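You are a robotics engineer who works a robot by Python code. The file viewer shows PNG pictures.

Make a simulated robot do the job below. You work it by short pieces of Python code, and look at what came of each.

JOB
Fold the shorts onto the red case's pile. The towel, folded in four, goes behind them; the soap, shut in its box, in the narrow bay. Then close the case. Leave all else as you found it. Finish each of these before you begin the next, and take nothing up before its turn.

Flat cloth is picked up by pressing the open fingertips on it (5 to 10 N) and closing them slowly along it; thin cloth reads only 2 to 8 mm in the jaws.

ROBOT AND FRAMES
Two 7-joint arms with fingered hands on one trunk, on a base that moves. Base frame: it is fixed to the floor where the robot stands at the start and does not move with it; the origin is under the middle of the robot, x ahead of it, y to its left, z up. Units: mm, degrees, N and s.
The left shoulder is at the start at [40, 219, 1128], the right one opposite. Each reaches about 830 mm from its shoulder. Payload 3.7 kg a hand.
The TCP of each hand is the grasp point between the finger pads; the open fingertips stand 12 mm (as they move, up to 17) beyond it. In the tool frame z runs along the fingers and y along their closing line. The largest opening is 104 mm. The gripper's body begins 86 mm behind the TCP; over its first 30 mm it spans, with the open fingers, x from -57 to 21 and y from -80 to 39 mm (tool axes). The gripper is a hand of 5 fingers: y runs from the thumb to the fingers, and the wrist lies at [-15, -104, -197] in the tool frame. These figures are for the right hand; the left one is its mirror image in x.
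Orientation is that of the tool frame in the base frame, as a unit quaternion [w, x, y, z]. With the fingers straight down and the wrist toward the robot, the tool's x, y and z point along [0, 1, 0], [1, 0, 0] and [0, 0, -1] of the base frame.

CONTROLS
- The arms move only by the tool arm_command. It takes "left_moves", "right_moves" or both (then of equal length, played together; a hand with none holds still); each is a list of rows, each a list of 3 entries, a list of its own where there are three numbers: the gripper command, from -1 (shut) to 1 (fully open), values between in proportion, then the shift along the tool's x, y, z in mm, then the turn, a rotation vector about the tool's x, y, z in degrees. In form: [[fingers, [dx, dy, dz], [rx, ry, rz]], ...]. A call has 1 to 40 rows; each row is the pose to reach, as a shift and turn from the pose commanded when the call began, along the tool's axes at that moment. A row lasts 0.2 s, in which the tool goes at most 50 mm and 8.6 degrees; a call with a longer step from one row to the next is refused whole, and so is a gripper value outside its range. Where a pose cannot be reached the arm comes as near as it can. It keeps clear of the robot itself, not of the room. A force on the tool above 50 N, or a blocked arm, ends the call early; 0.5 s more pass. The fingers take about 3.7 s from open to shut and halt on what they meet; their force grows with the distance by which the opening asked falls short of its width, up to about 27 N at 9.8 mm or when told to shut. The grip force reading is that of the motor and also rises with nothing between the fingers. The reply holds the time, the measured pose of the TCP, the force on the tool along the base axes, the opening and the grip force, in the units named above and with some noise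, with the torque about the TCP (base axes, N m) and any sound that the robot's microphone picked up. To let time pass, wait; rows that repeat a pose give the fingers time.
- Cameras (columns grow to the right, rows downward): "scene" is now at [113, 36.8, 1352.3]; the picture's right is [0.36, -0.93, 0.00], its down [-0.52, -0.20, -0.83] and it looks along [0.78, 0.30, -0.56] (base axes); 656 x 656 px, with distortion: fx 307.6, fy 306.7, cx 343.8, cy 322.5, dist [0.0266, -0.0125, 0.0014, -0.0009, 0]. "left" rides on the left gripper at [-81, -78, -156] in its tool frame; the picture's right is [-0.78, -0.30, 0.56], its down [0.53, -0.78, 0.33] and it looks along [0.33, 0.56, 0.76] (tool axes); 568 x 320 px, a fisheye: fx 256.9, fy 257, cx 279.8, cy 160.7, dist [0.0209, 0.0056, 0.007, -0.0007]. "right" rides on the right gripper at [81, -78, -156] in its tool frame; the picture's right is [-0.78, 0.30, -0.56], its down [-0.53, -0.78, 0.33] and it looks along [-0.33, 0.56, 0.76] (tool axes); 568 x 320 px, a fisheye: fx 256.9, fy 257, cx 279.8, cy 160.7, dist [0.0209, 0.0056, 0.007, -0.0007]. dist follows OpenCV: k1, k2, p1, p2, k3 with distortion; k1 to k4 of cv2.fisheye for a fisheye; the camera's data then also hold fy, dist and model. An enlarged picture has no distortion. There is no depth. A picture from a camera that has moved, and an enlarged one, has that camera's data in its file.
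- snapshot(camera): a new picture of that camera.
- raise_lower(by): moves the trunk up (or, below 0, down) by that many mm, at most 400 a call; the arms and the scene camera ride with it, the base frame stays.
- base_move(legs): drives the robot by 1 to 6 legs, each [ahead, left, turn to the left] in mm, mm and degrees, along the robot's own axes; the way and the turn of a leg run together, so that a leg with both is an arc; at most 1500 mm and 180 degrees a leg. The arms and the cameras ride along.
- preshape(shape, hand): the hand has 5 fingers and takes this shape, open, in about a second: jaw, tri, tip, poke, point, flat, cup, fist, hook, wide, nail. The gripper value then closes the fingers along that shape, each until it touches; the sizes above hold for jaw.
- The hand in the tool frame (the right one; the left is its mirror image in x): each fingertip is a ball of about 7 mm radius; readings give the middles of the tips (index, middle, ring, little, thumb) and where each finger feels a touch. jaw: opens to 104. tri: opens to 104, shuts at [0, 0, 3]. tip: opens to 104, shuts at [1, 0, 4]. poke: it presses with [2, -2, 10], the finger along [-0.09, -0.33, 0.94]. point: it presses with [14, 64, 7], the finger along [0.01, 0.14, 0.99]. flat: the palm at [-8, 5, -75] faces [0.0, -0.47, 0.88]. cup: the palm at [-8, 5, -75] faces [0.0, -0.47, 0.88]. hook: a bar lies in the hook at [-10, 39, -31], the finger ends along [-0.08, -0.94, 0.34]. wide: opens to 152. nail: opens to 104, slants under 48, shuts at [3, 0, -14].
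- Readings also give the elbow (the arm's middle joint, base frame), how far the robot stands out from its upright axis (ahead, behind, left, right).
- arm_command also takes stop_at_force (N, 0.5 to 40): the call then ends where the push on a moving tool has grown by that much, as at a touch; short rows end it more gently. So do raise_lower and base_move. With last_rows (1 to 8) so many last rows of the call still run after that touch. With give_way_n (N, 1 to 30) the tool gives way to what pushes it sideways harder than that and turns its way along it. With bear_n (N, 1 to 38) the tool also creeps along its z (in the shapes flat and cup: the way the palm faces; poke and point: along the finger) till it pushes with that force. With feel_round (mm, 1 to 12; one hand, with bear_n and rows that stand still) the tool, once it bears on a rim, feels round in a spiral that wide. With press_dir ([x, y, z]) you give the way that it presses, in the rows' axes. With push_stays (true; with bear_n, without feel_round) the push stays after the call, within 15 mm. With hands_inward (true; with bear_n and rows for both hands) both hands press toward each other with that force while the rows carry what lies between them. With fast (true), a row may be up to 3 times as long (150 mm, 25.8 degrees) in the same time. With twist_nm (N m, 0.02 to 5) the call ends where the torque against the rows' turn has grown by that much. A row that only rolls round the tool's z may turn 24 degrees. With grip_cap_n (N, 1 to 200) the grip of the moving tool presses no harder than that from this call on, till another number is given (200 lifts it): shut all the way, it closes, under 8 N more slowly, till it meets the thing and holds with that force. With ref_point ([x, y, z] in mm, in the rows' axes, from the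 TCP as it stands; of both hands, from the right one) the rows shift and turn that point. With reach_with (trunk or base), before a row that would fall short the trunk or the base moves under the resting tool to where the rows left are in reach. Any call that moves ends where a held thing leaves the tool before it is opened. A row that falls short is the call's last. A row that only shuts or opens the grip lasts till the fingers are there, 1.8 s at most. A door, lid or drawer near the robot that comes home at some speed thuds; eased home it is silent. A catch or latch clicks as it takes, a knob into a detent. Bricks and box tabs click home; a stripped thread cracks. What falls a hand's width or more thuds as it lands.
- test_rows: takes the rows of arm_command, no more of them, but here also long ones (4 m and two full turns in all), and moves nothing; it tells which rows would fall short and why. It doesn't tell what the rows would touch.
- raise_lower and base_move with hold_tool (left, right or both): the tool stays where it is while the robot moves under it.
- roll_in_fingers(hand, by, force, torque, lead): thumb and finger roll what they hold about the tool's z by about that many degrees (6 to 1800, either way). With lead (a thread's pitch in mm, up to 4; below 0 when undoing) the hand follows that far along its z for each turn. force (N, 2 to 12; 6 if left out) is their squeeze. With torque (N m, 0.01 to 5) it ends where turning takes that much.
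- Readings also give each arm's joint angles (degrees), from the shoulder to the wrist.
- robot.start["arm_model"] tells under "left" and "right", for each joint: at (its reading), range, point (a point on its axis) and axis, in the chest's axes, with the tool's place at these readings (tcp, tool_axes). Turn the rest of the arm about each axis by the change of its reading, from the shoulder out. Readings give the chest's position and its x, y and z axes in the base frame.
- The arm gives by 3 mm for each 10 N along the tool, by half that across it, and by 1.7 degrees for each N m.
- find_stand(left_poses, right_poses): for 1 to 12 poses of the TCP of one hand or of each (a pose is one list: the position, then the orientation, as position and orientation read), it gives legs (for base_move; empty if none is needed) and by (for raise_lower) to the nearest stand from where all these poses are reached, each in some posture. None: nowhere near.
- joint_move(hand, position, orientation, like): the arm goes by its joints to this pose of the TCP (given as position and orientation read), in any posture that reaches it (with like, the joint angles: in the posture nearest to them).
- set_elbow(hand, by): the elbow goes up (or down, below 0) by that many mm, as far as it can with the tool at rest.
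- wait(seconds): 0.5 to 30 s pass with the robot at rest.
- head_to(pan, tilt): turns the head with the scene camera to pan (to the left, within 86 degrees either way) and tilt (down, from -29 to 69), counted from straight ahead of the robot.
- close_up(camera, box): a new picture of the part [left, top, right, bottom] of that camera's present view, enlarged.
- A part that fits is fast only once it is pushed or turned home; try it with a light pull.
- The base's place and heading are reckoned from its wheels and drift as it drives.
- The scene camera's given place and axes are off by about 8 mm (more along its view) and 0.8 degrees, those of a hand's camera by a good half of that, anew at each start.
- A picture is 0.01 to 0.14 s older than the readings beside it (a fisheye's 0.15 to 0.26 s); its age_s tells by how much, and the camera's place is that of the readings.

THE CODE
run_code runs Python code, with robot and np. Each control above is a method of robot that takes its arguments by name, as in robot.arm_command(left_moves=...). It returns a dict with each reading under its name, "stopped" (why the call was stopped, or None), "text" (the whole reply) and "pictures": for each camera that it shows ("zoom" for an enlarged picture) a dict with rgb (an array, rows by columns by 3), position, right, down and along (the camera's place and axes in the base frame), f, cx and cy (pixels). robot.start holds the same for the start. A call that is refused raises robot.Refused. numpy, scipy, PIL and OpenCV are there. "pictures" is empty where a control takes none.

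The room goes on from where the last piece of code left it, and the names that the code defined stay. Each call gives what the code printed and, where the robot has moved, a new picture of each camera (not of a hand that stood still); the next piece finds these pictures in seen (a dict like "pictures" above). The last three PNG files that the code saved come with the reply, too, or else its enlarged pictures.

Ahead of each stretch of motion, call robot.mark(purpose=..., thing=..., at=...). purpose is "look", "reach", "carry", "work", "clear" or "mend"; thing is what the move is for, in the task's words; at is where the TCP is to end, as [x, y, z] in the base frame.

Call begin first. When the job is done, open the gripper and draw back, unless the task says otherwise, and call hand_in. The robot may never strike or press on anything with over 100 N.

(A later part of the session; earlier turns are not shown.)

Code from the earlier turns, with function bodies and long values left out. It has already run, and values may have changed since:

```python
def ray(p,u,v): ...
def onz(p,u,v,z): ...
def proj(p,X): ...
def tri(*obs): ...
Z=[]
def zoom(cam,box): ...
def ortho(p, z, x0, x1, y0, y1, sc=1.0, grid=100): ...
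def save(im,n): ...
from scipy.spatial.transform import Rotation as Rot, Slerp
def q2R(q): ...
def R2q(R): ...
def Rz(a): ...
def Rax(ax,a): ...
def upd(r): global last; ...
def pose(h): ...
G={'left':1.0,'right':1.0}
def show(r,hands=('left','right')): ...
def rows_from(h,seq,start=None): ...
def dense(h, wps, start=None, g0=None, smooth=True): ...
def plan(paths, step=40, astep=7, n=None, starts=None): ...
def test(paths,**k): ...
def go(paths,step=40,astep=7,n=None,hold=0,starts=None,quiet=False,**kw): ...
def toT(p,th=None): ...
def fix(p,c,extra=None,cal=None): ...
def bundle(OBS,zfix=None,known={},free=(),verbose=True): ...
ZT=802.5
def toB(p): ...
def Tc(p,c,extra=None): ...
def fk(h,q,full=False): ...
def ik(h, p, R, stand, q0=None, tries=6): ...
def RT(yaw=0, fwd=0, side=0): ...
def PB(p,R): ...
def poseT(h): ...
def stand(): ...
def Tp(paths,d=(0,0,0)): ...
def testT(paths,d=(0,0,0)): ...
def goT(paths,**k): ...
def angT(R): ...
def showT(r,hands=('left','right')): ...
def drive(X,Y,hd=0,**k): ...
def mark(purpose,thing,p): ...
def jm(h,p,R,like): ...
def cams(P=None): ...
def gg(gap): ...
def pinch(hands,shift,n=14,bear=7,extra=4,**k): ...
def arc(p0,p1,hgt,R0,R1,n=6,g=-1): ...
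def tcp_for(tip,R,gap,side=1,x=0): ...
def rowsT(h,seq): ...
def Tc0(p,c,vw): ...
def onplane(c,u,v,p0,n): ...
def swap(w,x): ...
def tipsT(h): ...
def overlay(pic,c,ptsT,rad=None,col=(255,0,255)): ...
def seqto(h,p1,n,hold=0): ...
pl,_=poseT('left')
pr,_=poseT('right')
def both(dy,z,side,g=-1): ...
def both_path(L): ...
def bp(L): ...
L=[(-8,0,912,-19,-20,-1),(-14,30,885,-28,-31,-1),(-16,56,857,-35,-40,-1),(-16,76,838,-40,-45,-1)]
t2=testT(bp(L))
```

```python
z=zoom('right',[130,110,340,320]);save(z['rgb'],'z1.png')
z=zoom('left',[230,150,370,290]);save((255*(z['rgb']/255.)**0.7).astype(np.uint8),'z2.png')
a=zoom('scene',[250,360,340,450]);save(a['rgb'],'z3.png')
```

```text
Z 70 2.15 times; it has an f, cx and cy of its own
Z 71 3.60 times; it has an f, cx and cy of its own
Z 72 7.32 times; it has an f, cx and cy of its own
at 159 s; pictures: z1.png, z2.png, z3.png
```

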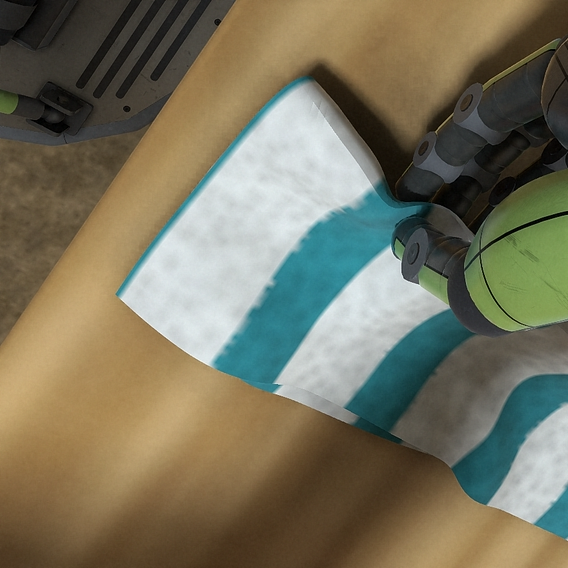

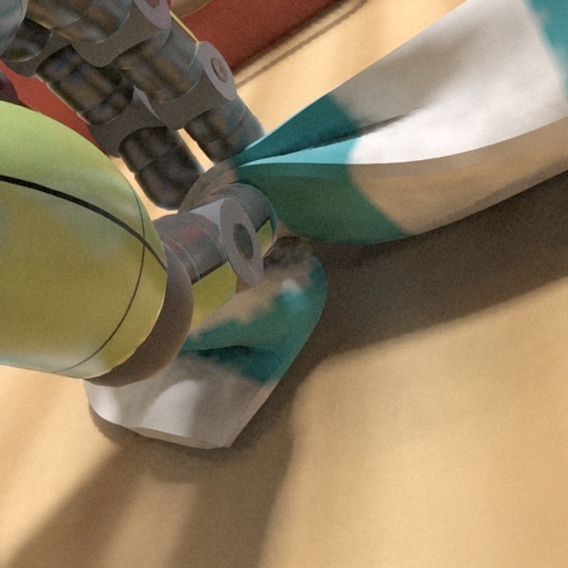

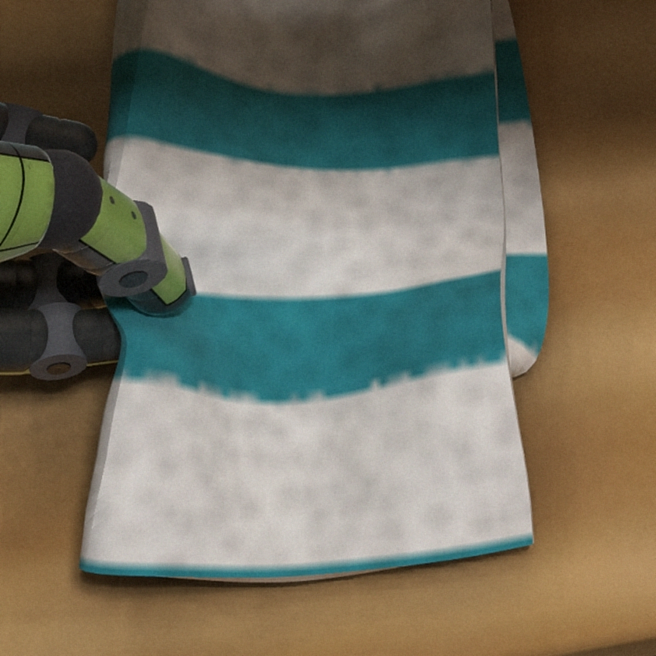

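```python
L=[(-16,40,905,-36,-42,-1),(-16,-30,960,-34,-42,-1),(-16,-85,972,-34,-42,-1)]
t=testT(bp(L))
if 'every row' in t['text']:
    mark('mend','towel',bp(L)['right'][-1][0])
    r=goT(bp(L),step=16,astep=3.5)
    a=zoom('scene',[270,220,450,450])
```

```text
every row is in reach
t 163.2 stopped: None
right [470.7 493.2 970.7] rot [-26.7  26.8  87.2] F [-0.3 -0.6 -0.5] gap 14.4 gf 9.1 elb [ 464.8  257.6 1132.1] j [  81.   21.  -77.  113.   86. -101.    1.]
left [685.3 480.4 972.2] rot [-32.9 -32.9 -85.6] F [ 0.3  0.4 -0.6] gap 10.2 gf 8.9 elb [422.9 805.  987.9] j [ 51.   4. -25.  59.  98. -74. -72.]
   left joints allow a turn about the tool's z of: [30.0, -210.0]
   right joints allow a turn about the tool's z of: [160.0, -140.0]
stand [ 125.7  574.1   -0.3 1175.7]
Z 73 2.86 times; it has an f, cx and cy of its own
at 163 s; pictures: scene, right, left, 205_zoom.png
```

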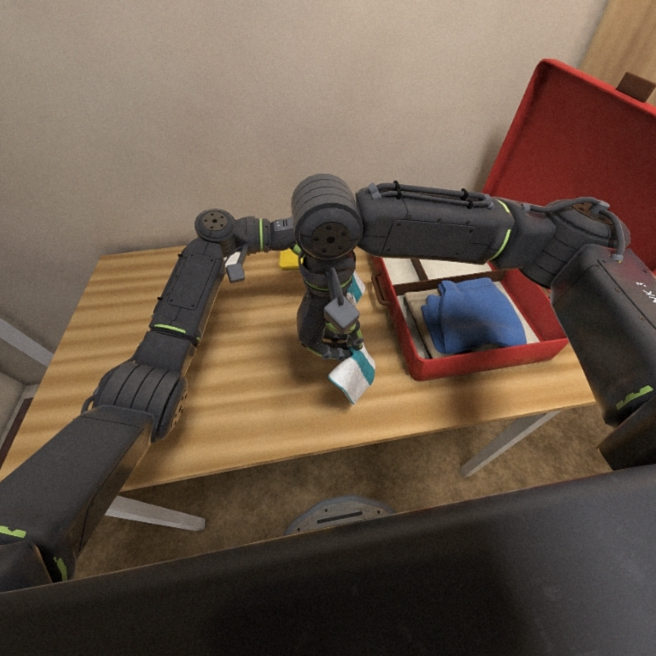

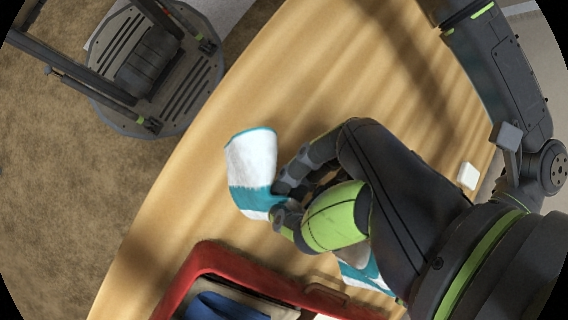

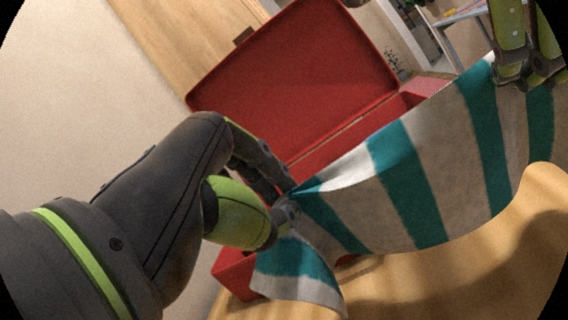

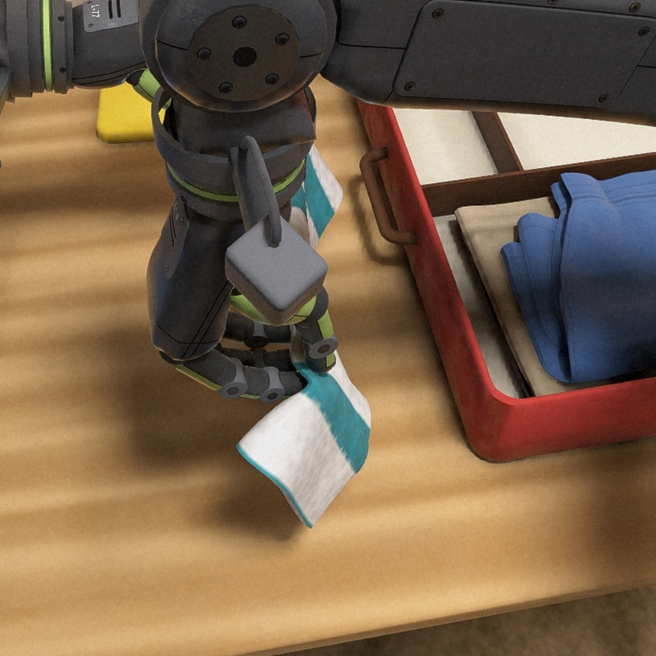

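```python
K=cams();A=Tc(Z[73],'scene');pr2,_=poseT('right');pl2,_=poseT('left')
z=zoom('right',[200,100,320,240]);save(z['rgb'],'z1.png')
z2=zoom('left',[220,170,380,320]);save((255*(z2['rgb']/255.)**0.7).astype(np.uint8),'z2.png')
print('near ridge tip',tri((A,239,447),(K['right'],273,130)),'near corner',tri((A,309,526),(K['right'],226,146)))
for (u,v) in((345,316),(250,287)):
    d=ray(K['left'],u,v)[0];o=K['left']['position']
    print([(t,(o+d*t-pl2).round(0).tolist(),round(float(np.linalg.norm(o+d*t-pl2)))) for t in(180,210,240,270,300)])
```

```text
Z 74 3.83 times; it has an f, cx and cy of its own
Z 75 2.99 times; it has an f, cx and cy of its own
near ridge tip (array([431.4, 536.1, 973.4]), [2.2, 2.2]) near corner (array([424. , 503.6, 872.7]), [3.9, 3.9])
[(180, [-12.0, 56.0, -66.0], 88), (210, [-0.0, 39.0, -88.0], 96), (240, [11.0, 22.0, -109.0], 112), (270, [23.0, 5.0, -131.0], 133), (300, [34.0, -13.0, -153.0], 157)]
[(180, [32.0, 47.0, -18.0], 60), (210, [51.0, 28.0, -32.0], 67), (240, [70.0, 9.0, -46.0], 84), (270, [89.0, -9.0, -60.0], 108), (300, [108.0, -28.0, -73.0], 134)]
at 165 s; pictures: z1.png, z2.png
```

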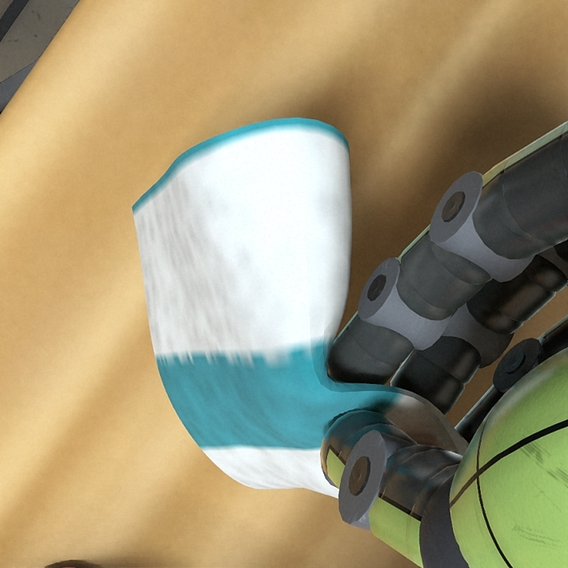

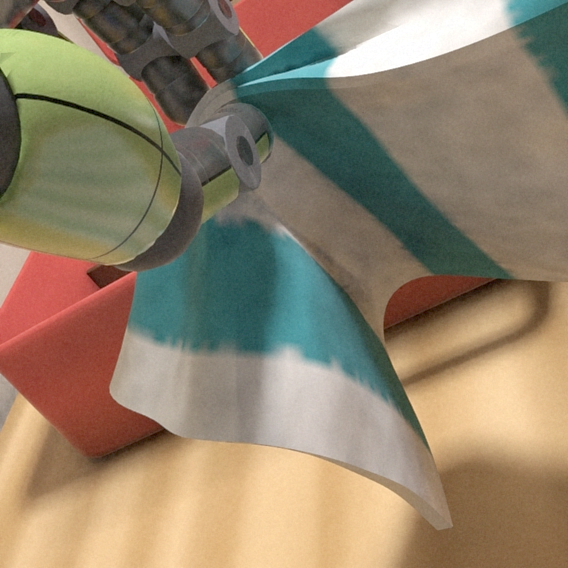

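```python
L=[(-16,-80,968,20,20,-1)]
t=testT(bp(L+[(-16,-40,925,14,14,-1),(-16,0,895,-5,-5,-1),(-16,40,865,-25,-28,-1),(-16,76,838,-40,-45,-1)]))
if 'every row' in t['text']:
    mark('mend','towel',bp(L)['right'][-1][0])
    r=goT(bp(L),step=16,astep=6)
    a=zoom('scene',[270,220,450,450]);z2=zoom('left',[220,150,400,320])
```

```text
every row is in reach
t 167.9 stopped: None
right [471.1 496.9 968.6] rot [ 15.8 -16.1  89. ] F [0.8 0.1 0. ] gap 13.2 gf 9.0 elb [ 335.8  112.4 1057. ] j [ 52.  52. -56. 124. 100. -54. -33.]
left [684.5 483.  968.7] rot [ 15.7  15.6 -89.1] F [-1.   0.7 -0.6] gap 9.6 gf 9.3 elb [ 478.7  737.6 1161.1] j [ 87.  -6. -76.  41.  90. -83. -44.]
   left joints allow a turn about the tool's z of: [0.0, -110.0]
   right joints allow a turn about the tool's z of: [50.0, -170.0]
stand [ 125.7  574.1   -0.3 1176.3]
Z 76 2.86 times; it has an f, cx and cy of its own
Z 77 2.61 times; it has an f, cx and cy of its own
at 168 s; pictures: scene, right, left, 211_zoom.png, 212_zoom.png
```

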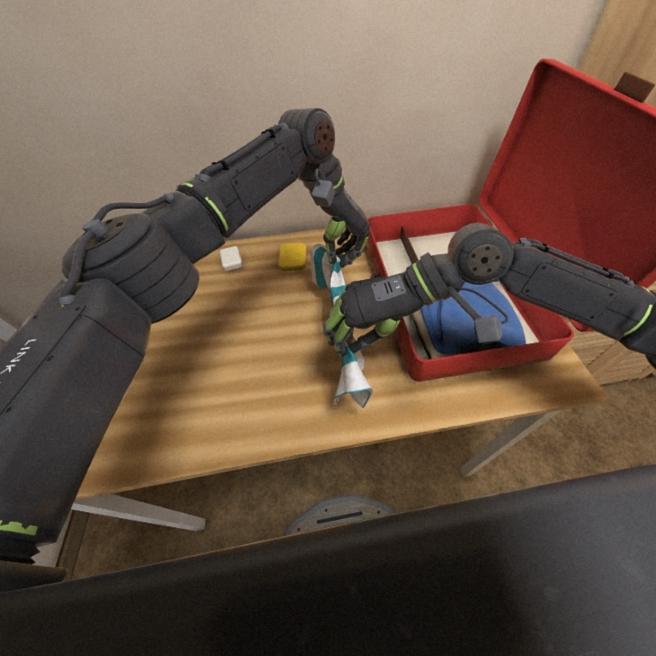

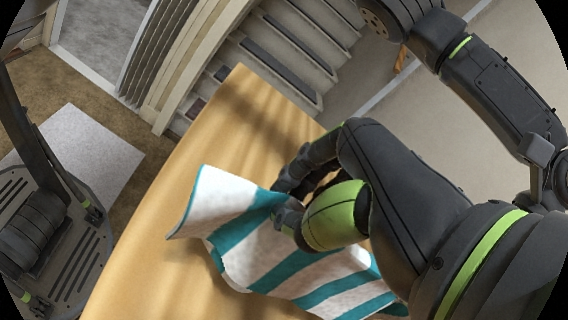

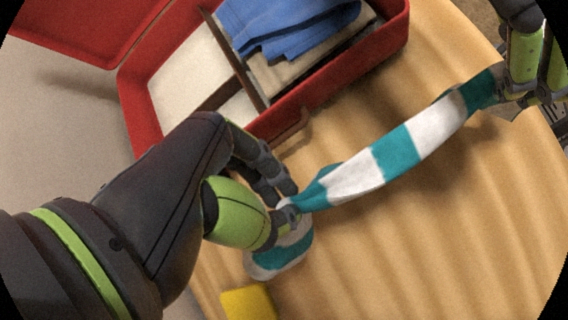

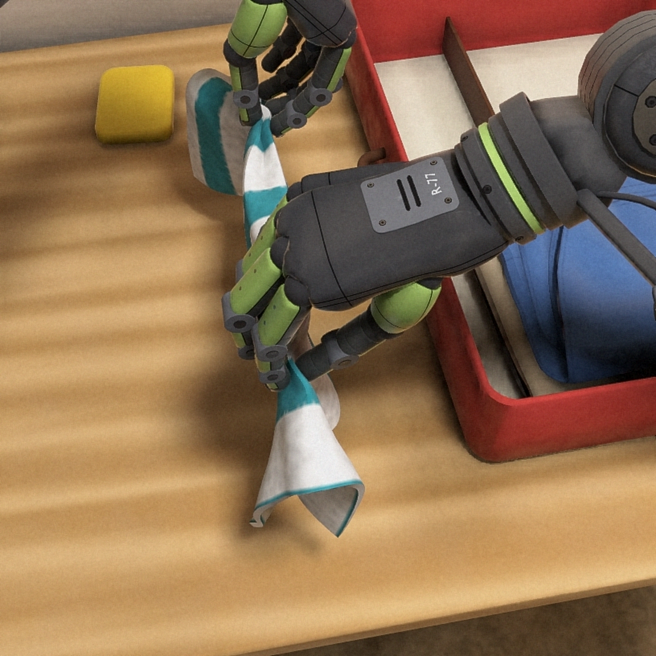

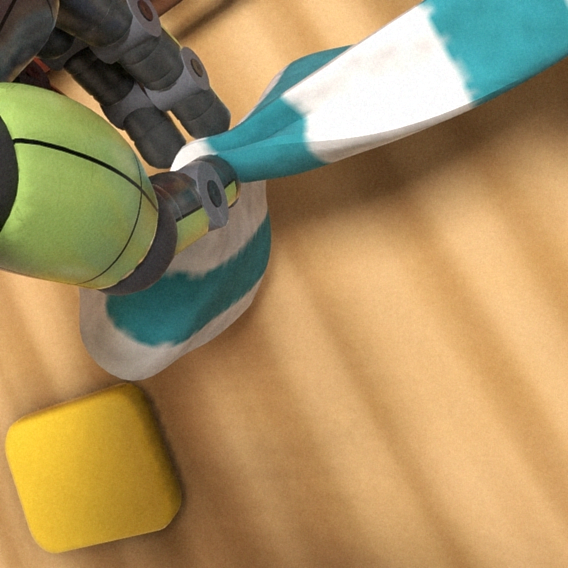

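```python
p,R=poseT('right')
mark('mend','towel',p+[-44,0,0])
r=upd(robot.arm_command(right_moves=rowsT('right',[(p,R,-1)]*4),grip_cap_n=2.5));showT(r)
r=goT({'right':[(p+[-24,1,-1],R,-1)]},step=4,stop_at_force=8);showT(r,('left',))
a=zoom('scene',[290,230,420,430])
```

```text
t 169.0 stopped: None
left [684.7 483.3 968.3] rot [ 15.6  15.6 -89.2] F [-0.6  0.8 -0.5] gap 9.6 gf 9.2 elb [ 478.5  737.5 1160.1] j [ 86.  -6. -76.  41.  90. -83. -44.]
right [470.5 497.4 968.7] rot [ 15.8 -15.9  89. ] F [0.5 0.2 0. ] gap 11.1 gf 2.3 elb [ 334.9  112.7 1057. ] j [ 52.  52. -56. 124. 100. -54. -33.]
   left_mean force: [-1.06, 0.39, -0.49]
   right_mean force: [0.69, 0.46, -0.01]
   right joints allow a turn about the tool's z of: [50.0, -170.0]
stand [ 125.7  574.1   -0.3 1176.5]
t 170.6 stopped: stopped in row 6 (right hand): the held thing left the tool; the commanded pose is now the measured one
right [450.4 498.  967.2] rot [ 15.8 -15.9  89. ] F [ 0.2 -0.1  0.2] gap 0.2 gf 0.1 elb [ 326.3  106.1 1057. ] j [ 51.  54. -56. 129.  98. -53. -30.]
   right joints allow a turn about the tool's z of: [40.0, -180.0]
   stopped in row 6 (right hand): the held thing left the tool; the commanded pose is now the measured one
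stand [ 125.7  574.1   -0.3 1176.5]
t 170.6 stopped: stopped in row 6 (right hand): the held thing left the tool; the commanded pose is now the measured one
left [684.7 483.4 968.3] rot [ 15.6  15.6 -89.2] F [-0.2  0.6 -0.6] gap 9.6 gf 8.5 elb [ 478.5  737.5 1160.1] j [ 86.  -6. -76.  40.  89. -83. -45.]
   right joints allow a turn about the tool's z of: [40.0, -180.0]
   stopped in row 6 (right hand): the held thing left the tool; the commanded pose is now the measured one
stand [ 125.7  574.1   -0.3 1176.5]
Z 78 3.28 times; it has an f, cx and cy of its own
at 171 s; pictures: scene, right, 216_zoom.png
```

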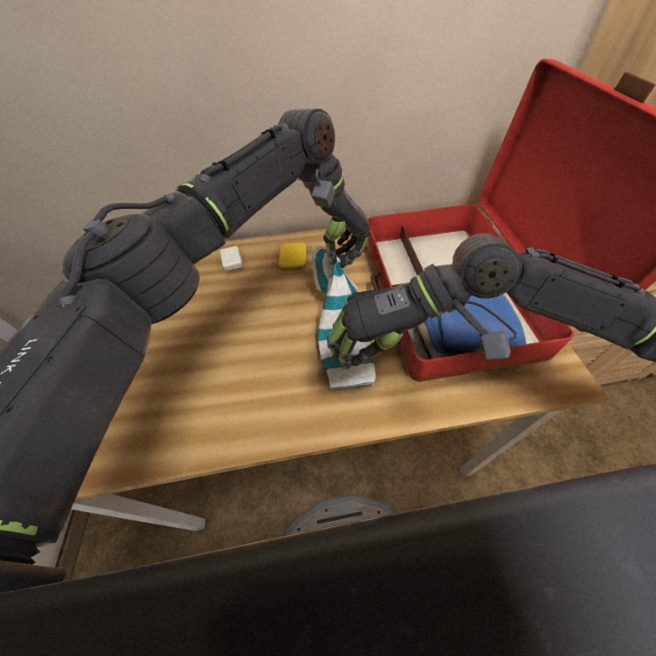

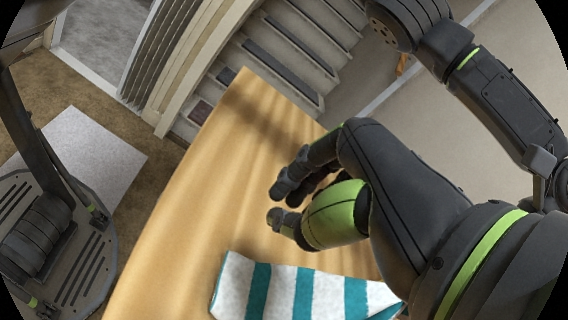

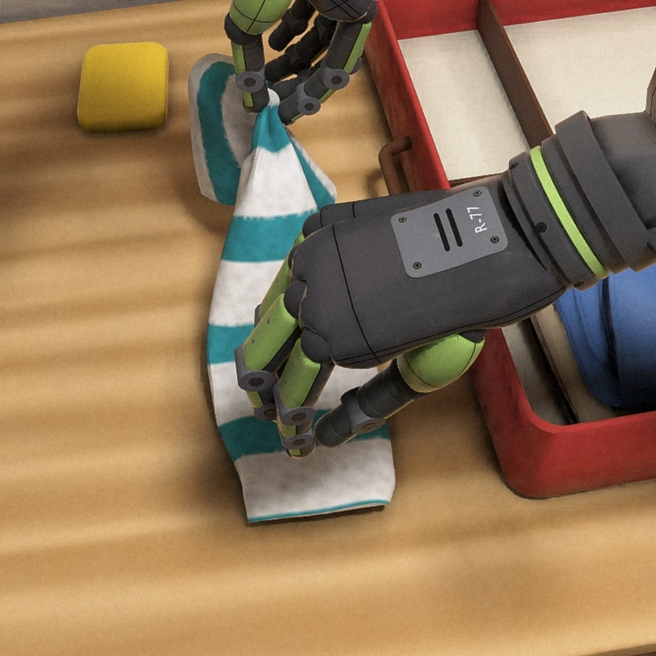

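```python
sl=robot.snapshot(camera='left')['pictures']['left']
z=zoom('left',[230,60,520,320]);save(z['rgb'],'z1.png')
z=zoom('right',[190,220,420,320]);save(z['rgb'],'z2.png')
save(np.hstack([ortho(Tc(Z[78],'scene'),ZT+6,400,800,380,640,1.6,grid=50),ortho(Tc(sl,'left'),ZT+6,400,800,380,640,1.6,grid=50),ortho(Tc(seen['right'],'right'),ZT+6,400,800,380,640,1.6,grid=50)]),'o1.png')
```

```text
Z 79 1.25 times; it has an f, cx and cy of its own
Z 80 1.99 times; it has an f, cx and cy of its own
at 172 s; pictures: z1.png, z2.png, o1.png
```

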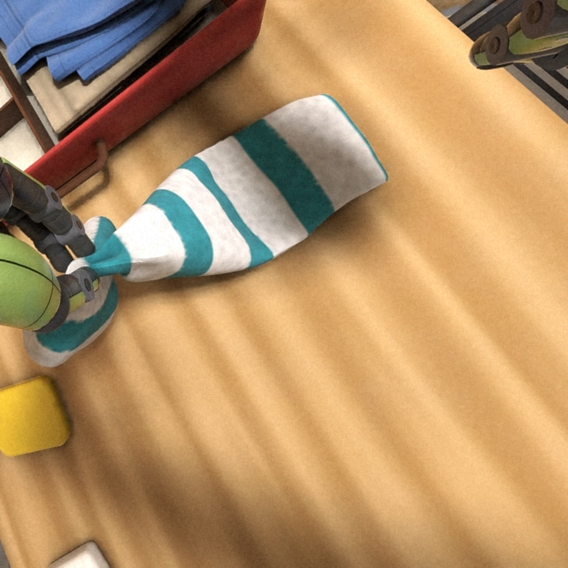

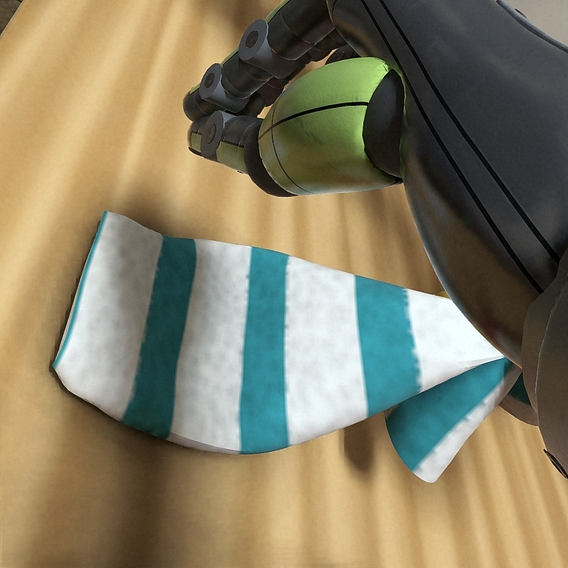

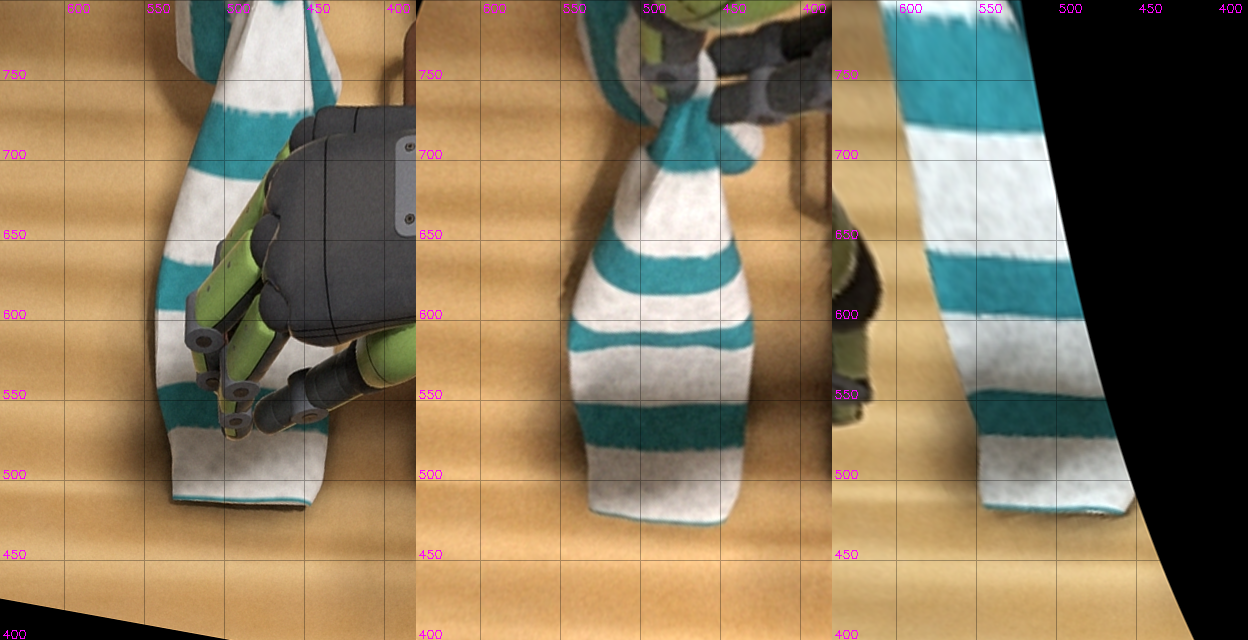

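```python
wl=[([675,510,1050],RT(-90,22,10),-1),([660,545,1130],RT(-90,48,3),-1),([650,560,1190],RT(-90,68,0),-1)]
wr=[([470,510,965],RT(90,10,10),gg(30)),([495,540,950],RT(90,32,3),gg(60)),([520,560,940],RT(90,50,0),gg(85))]
t=testT({'left':wl,'right':wr})
if 'every row' in t['text']:
    mark('mend','towel',wl[-1][0])
    r=goT({'left':wl,'right':wr},step=16,astep=5,grip_cap_n=9)
    a=zoom('scene',[200,130,420,400])
```

```text
every row is in reach
t 176.9 stopped: None
left [ 648.5  562.6 1189.8] rot [ 53.3 -53.2 -77.9] F [ 0.7  1.1 -0.9] gap 9.5 gf 9.4 elb [ 424.7  974.2 1193.3] j [ 92.  39. -73. 122.  44. -55. -17.]
right [519.9 560.2 941.5] rot [-39.  -39.1  83.9] F [ 0.9 -1.5  0.6] gap 84.7 gf 0.1 elb [377.8 198.1 998. ] j [ 49.  33. -74. 137.  16. -69. -13.]
   left joints allow a turn about the tool's z of: [210.0, -150.0]
   right joints allow a turn about the tool's z of: [120.0, -200.0]
stand [ 125.7  574.1   -0.3 1177.3]
Z 81 2.44 times; it has an f, cx and cy of its own
at 177 s; pictures: scene, right, left, 223_zoom.png
```

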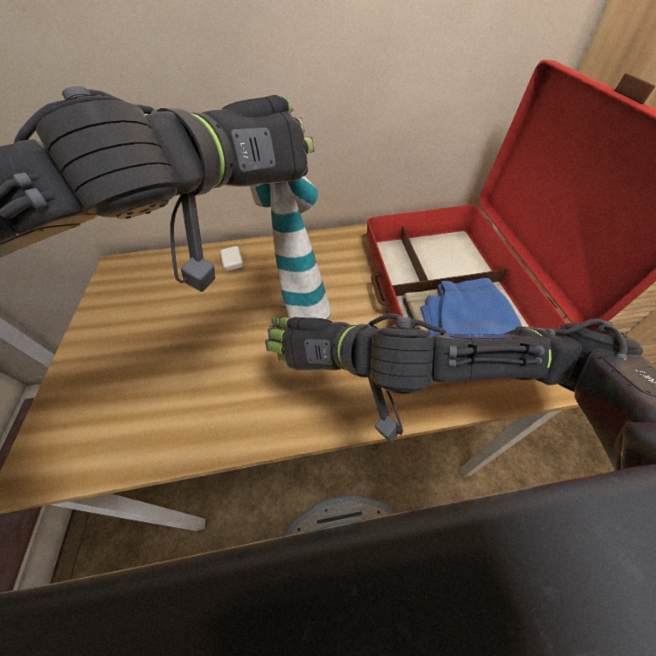

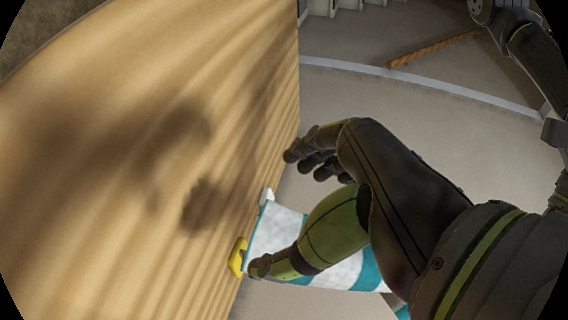

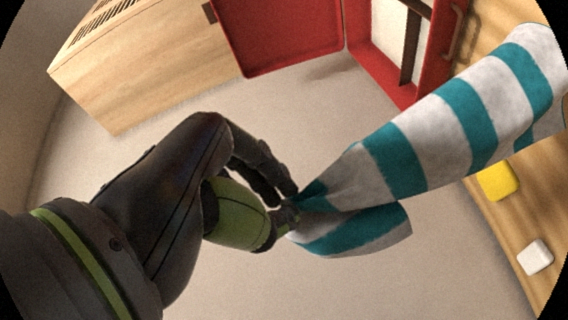

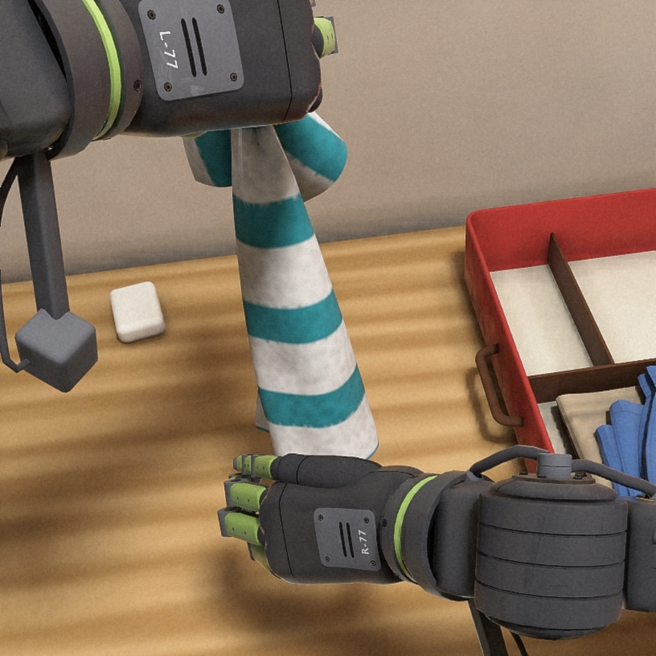

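```python
z1=zoom('right',[215,175,345,305]);save(z1['rgb'],'z1.png')
z2=zoom('left',[440,10,568,170]);save(z2['rgb'],'z2.png')
z3=zoom('left',[270,130,430,280]);save(z3['rgb'],'z3.png')
```

```text
Z 82 3.80 times; it has an f, cx and cy of its own
Z 83 1.00 times; it has an f, cx and cy of its own
Z 84 2.95 times; it has an f, cx and cy of its own
at 180 s; pictures: z1.png, z2.png, z3.png
```

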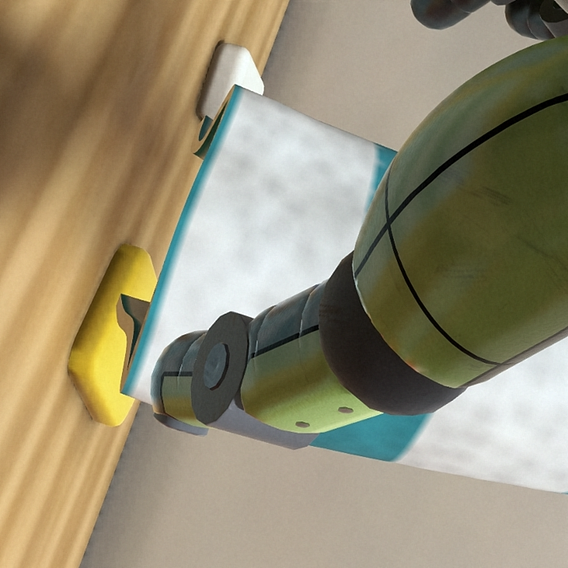

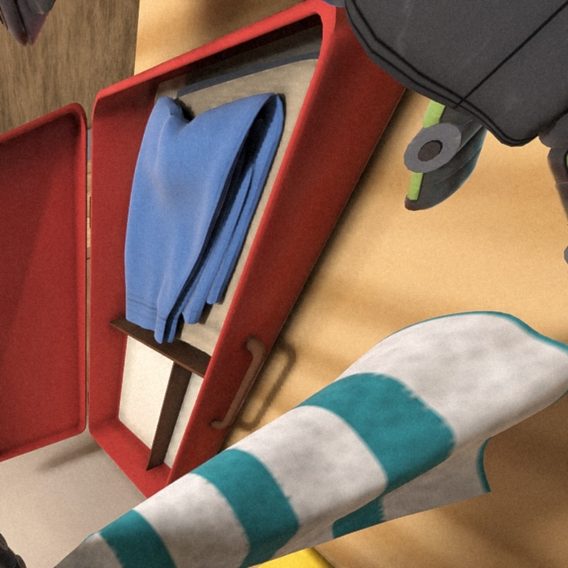

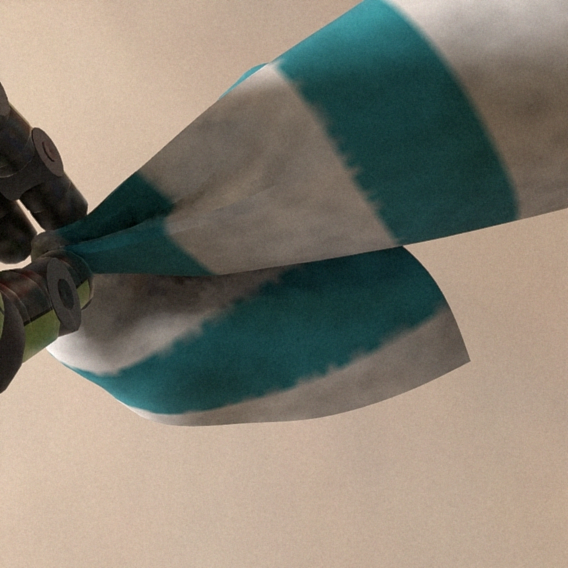

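```python
A=Tc(Z[81],'scene');B=Tc(Z[82],'right');L=Tc(Z[83],'left');K=cams()
print('right shoulder',tri((A,378,447),(B,123,392)))
print('left corner',tri((A,256,427),(B,195,153),(L,489,491)))
print('stripe right',tri((A,358,365),(B,398,460)),'stripe left',tri((A,258,388),(B,385,148)))
for x in(610,625,640): print(x,onplane(B,235,86,[x,0,0],np.array([1.,0,0])),onplane(B,123,392,[x,0,0],np.array([1.,0,0])),onplane(A,358,365,[x,0,0],np.array([1.,0,0])),onplane(A,258,388,[x,0,0],np.array([1.,0,0])))
wr=[([530,560,945],RT(45,55),0),([540,560,945],RT(0,62),0),([545,560,945],RT(-45,70),0),([560,560,935],RT(-90,78),0),([660,560,925],RT(-90,80),0)]
testT({'right':wr})
```

```text
right shoulder (array([593.4, 514.2, 910.4]), [3.3, 3.3])
left corner (array([659.3, 608.2, 884.3]), [2.3, 0.8, 1.5])
stripe right (array([620.6, 522.2, 976.2]), [4.2, 4.2]) stripe left (array([628.4, 603. , 954.4]), [8.5, 8.5])
610 [610.  611.6 904. ] [610.  520.  904.7] [610.  518.6 988.3] [610.  592.5 979.4]
625 [625.  619.1 899.6] [625.  522.3 900.4] [625.  518.  973.4] [625.  594.7 964.1]
640 [640.  626.6 895.2] [640.  524.6 896.1] [640.  517.3 958.5] [640.  596.9 948.9]
right hand would fall short: row 4, 5 (row 4: the arm would meet the robot's body; short by 1.0 mm and 16.0 degrees; another posture of the arm reaches the last pose; with reach_with the robot looks for a place from which the rows are in reach)
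at 180 s; pictures: scene
```

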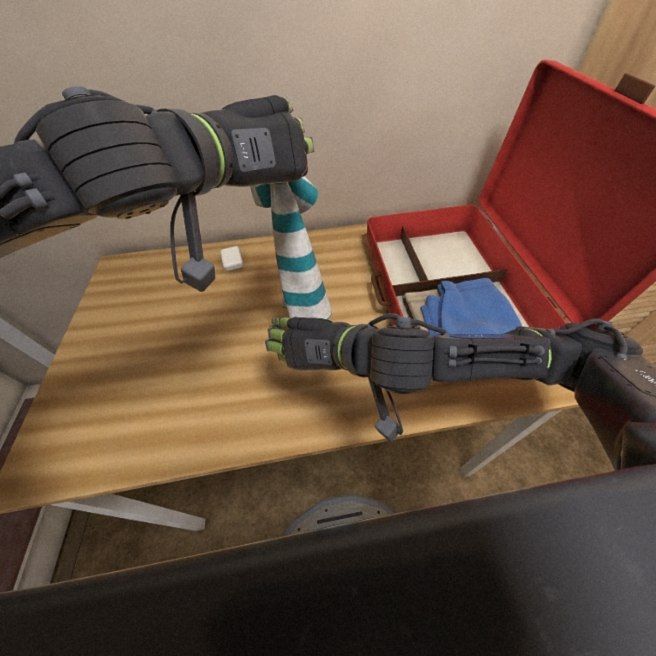

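```python
RG=RT(90,80)
wr=[([550,562,936],RT(90,66),1),([578,562,930],RG,1)]
t=testT({'right':wr+[([622,562,927],RG,1)]})
if 'every row' in t['text']:
    mark('mend','towel',[622,562,927])
    r=goT({'right':wr},step=16,astep=5)
    z1=zoom('right',[190,100,400,320]);z2=zoom('left',[440,10,568,170]);a=zoom('scene',[250,260,370,380])
```

```text
every row is in reach
t 181.6 stopped: None
right [578.  561.5 929. ] rot [-62.2 -61.5  73.6] F [ 0.8 -2.   0.8] gap 103.8 gf 0.0 elb [329.3 193.3 955.1] j [ 36.  34. -77. 125. -28. -48. -14.]
   right joints allow a turn about the tool's z of: [130.0, -170.0]
stand [ 125.7  574.1   -0.3 1176.7]
Z 85 2.16 times; it has an f, cx and cy of its own
Z 86 1.00 times; it has an f, cx and cy of its own
Z 87 5.45 times; it has an f, cx and cy of its own
at 182 s; pictures: scene, right, 232_zoom.png, 233_zoom.png, 234_zoom.png
```

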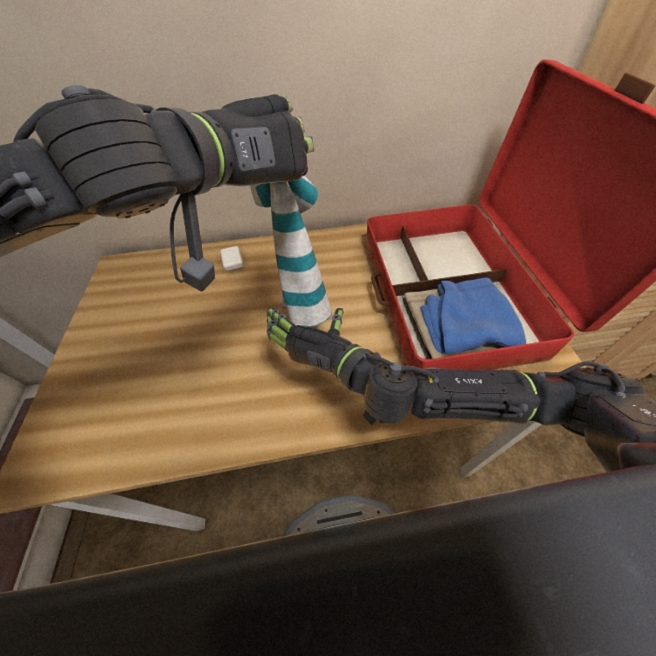

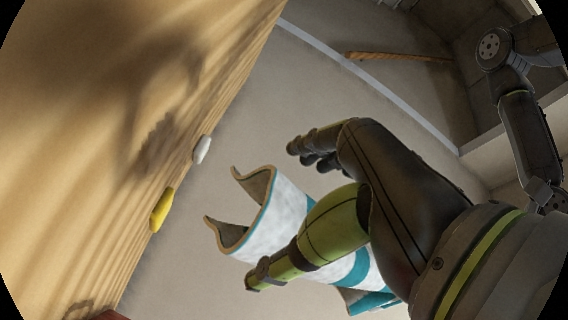

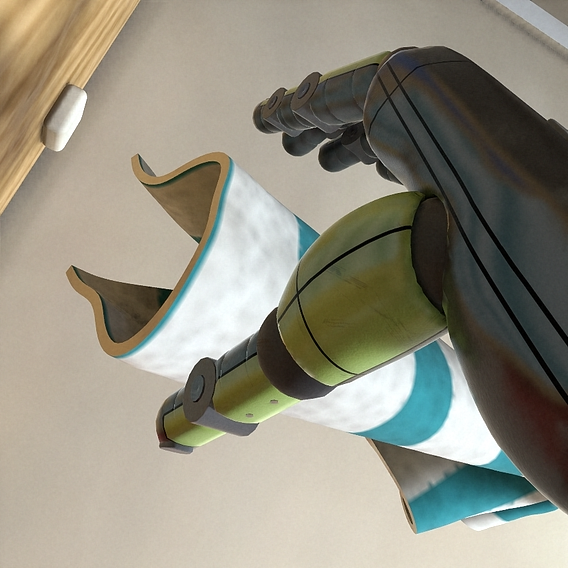

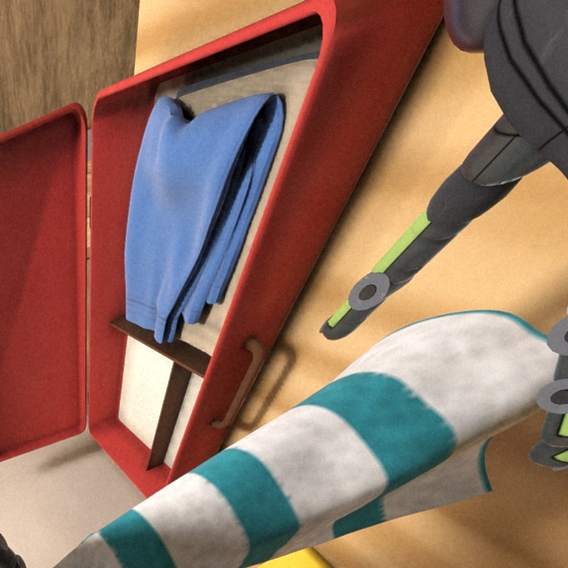

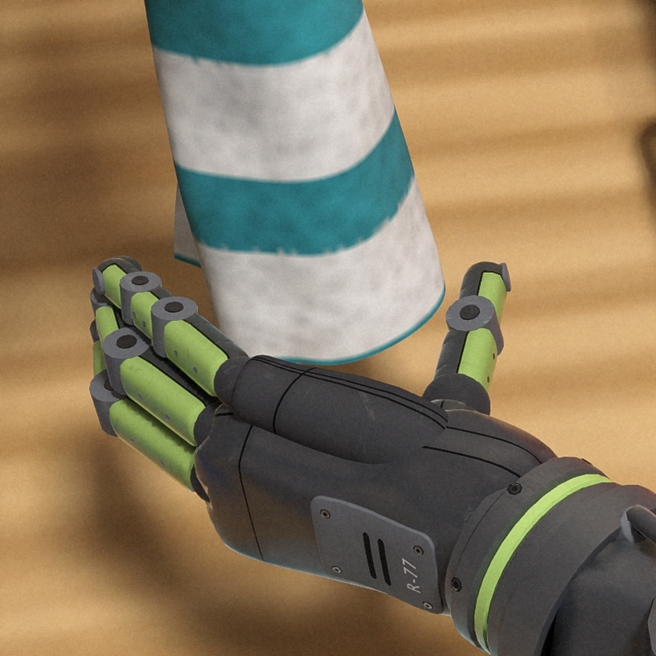

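```python
B2_=Tc(Z[85],'right');A=Tc(Z[87],'scene');L=Tc(Z[86],'left')
print('left corner',tri((B2_,135,157),(B,195,153),(A,175,257),(L,489,491)))
print('right corner',tri((B2_,70,267),(B,122,295)))
print('left shoulder',tri((B2_,228,160),(B,235,86)),'right shoulder',tri((B2_,115,355),(B,123,392),(A,445,290)))
# back edge: intersect rays of the right camera with the scene camera's edge curve
cur=np.array([(250,356),(290,362),(330,361),(370,353),(405,336),(430,318),(445,292)],float)
for u,v in[(231,170),(220,210),(208,245),(193,277),(172,308),(152,332),(132,350)]:
    best=min((tri((B2_,u,v),(A,*(cur[i]+(cur[i+1]-cur[i])*f))) for i in range(6) for f in np.arange(0,1,.1)),key=lambda x:x[1][0]);print(u,v,best)
print(tipsT('right'))
```

```text
left corner (array([653.7, 608.5, 887.2]), [6.0, 3.4, 2.4, 4.3])
right corner (array([643.3, 550.3, 884.1]), [0.4, 0.4])
left shoulder (array([576.1, 592.5, 914.6]), [2.0, 2.0]) right shoulder (array([596.1, 514.8, 909. ]), [2.4, 3.1, 5.5])
231 170 (array([573.2, 581.9, 917. ]), [2.9, 2.9])
220 210 (array([570.4, 567.5, 917.3]), [0.1, 0.1])
208 245 (array([567.8, 552.9, 917.1]), [0.1, 0.1])
193 277 (array([568.9, 541.8, 916.5]), [0.0, 0.0])
172 308 (array([573.3, 531.5, 914.9]), [0.2, 0.2])
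152 332 (array([578.2, 524.2, 912.9]), [0.1, 0.1])
132 350 (array([583.8, 518.3, 910.4]), [0.1, 0.1])
[[580.2 619.8 922.7]
 [583.8 620.8 939.2]
 [582.4 620.4 955.9]
 [567.4 618.9 974.6]
 [579.5 502.3 929.4]]
at 182 s; pictures: none, as the robot has not moved
```

```python
mark('mend','towel',[596,554,938])
r=goT({'right':[([596,554,938],RG,gg(98))]},step=7,n=4)
p,R=poseT('right')
g0=G['right'];n=18
r=upd(robot.arm_command(right_moves=[[float(g0+(-1-g0)*min(1,(i+1)/n)),[0,0,0],[0,0,0]] for i in range(n+3)],grip_cap_n=9));G['right']=-1.;showT(r,('right',));print(r['right_fingertips'])
z1=zoom('right',[190,100,400,320]);a=zoom('scene',[250,240,370,380])
```

```text
t 182.7 stopped: None
right [595.7 553.8 938.1] rot [-61.9 -61.9  73.6] F [ 0.9 -2.   0.8] gap 95.8 gf 0.2 elb [337.6 185.9 965.8] j [ 38.  35. -76. 124. -25. -46. -14.]
   right joints allow a turn about the tool's z of: [40.0, -170.0]
stand [ 125.7  574.1   -0.3 1176.7]
t 190.8 stopped: None
right [595.5 553.9 938. ] rot [-61.9 -61.9  73.6] F [ 0.9 -1.9  0.8] gap 13.3 gf 8.9 elb [336.4 186.5 965.9] j [ 38.  35. -76. 124. -25. -46. -14.]
   left_mean force: [0.23, 1.33, -0.72]
   right_mean force: [1.46, -1.54, 0.74]
   right joints allow a turn about the tool's z of: [40.0, -170.0]
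stand [ 125.7  574.1   -0.3 1176.7]
[[5.8, 13.1, 3.2], [-10.7, 12.5, 3.5], [-26.3, 9.3, 1.3], [-42.3, 11.5, -11.7], [1.6, -6.8, 0.8]]
Z 88 2.16 times; it has an f, cx and cy of its own
Z 89 4.68 times; it has an f, cx and cy of its own
at 191 s; pictures: scene, right, 238_zoom.png, 239_zoom.png
```

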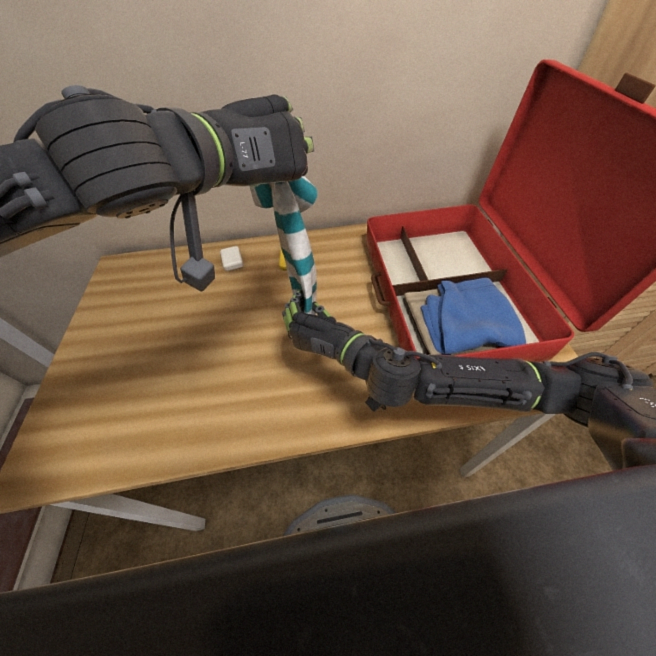

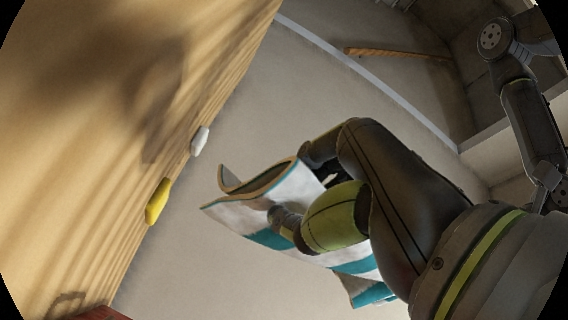

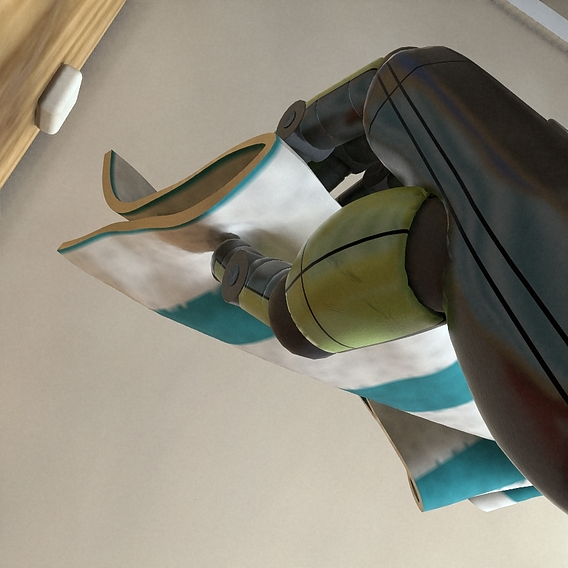

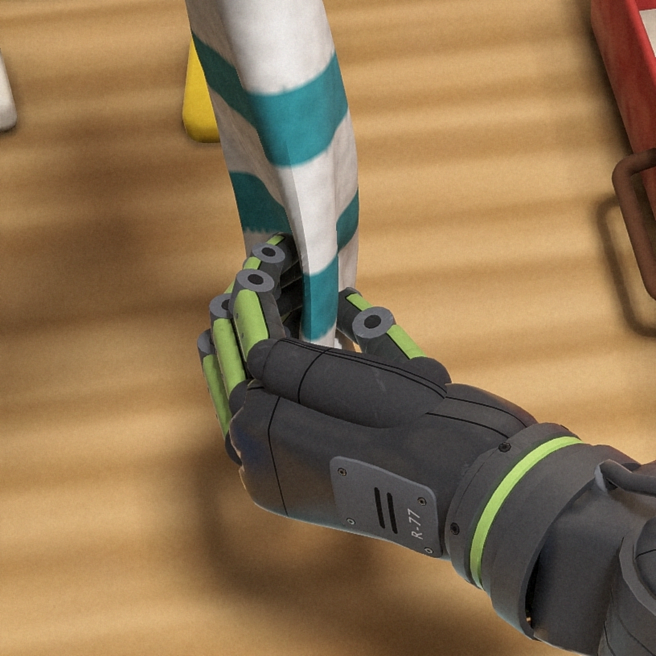

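```python
pl,Rl=poseT('left');pr,Rr=poseT('right');print(pl-pr,np.linalg.norm(pl-pr))
def pair(pr1,dirv,Rr1,Rl1,D=257):
    d=np.array(dirv,float);d/=np.linalg.norm(d);return (np.array(pr1,float),Rr1,-1),(np.array(pr1,float)+D*d,Rl1,-1)
def slerp(R0,R1,f): return Slerp([0,1],Rot.from_matrix([R0,R1]))(f).as_matrix()
d0=(pl-pr)/np.linalg.norm(pl-pr);d1=np.array([0,1,0.]);R1r=RT(180,22);R1l=RT(0,15)
W=[]
for f in(.25,.5,.75,1):
    om=np.arccos(d0@d1);d=(np.sin((1-f)*om)*d0+np.sin(f*om)*d1)/np.sin(om)
    W.append(pair(pr+(np.array([620,660,975])-pr)*f+[0,0,25*np.sin(np.pi*f)],d,slerp(Rr,R1r,f),slerp(Rl,R1l,f)))
W2=[pair([612,625,940],[0,1,-.08],RT(180,28),RT(0,18)),pair([585,570,905],[0,1,0],RT(180,42),RT(0,28)),pair([545,545,865],[0,1,.03],RT(180,52),RT(0,40)),pair([505,540,838],[0,1,0],RT(180,55),RT(0,46))]
def PP(W): return {'right':[w[0] for w in W],'left':[w[1] for w in W]}
testT(PP(W+W2))
```

```text
[ 53.    8.7 251.6] 257.277632140845
every row is in reach
at 191 s; pictures: scene
```

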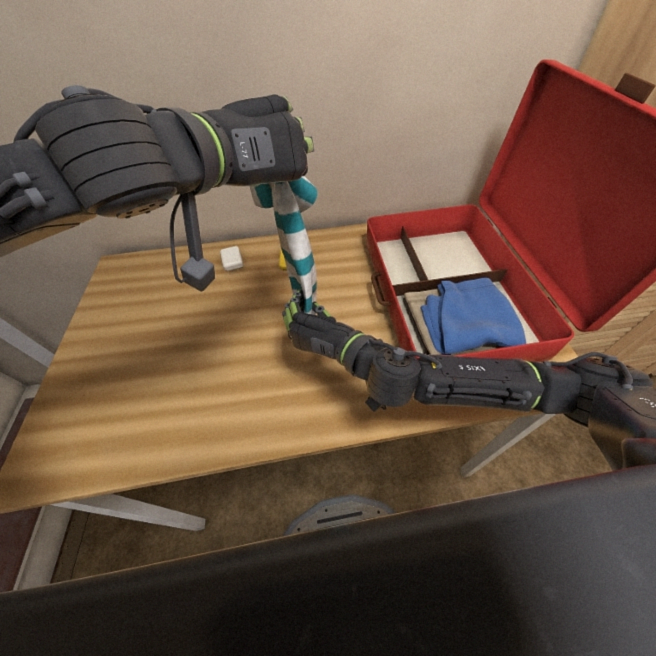

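```python
mark('mend','towel',W[-1][0][0])
r=goT(PP(W),step=24,astep=6)
a=zoom('scene',[110,250,330,440])
```

```text
t 196.0 stopped: None
right [620.7 660.8 974.8] rot [  34.9    0.2 -176.4] F [0.1 0.6 0.2] gap 10.8 gf 9.2 elb [ 461.3  464.6 1197.9] j [  95.  -17.  -96.   40.  110.  -97. -123.]
left [621.2 916.3 975.5] rot [  0.2 -15.   -0.1] F [ 0.2 -0.7 -0.3] gap 9.3 gf 8.9 elb [ 215.5 1105.5 1156.1] j [ 61.  84. -68. 119.  46. -46.  53.]
   left joints allow a turn about the tool's z of: [200.0, -130.0]
   right joints allow a turn about the tool's z of: [270.0, -50.0]
stand [ 125.9  574.1   -0.3 1177. ]
Z 90 3.02 times; it has an f, cx and cy of its own
at 196 s; pictures: scene, right, left, 244_zoom.png
```

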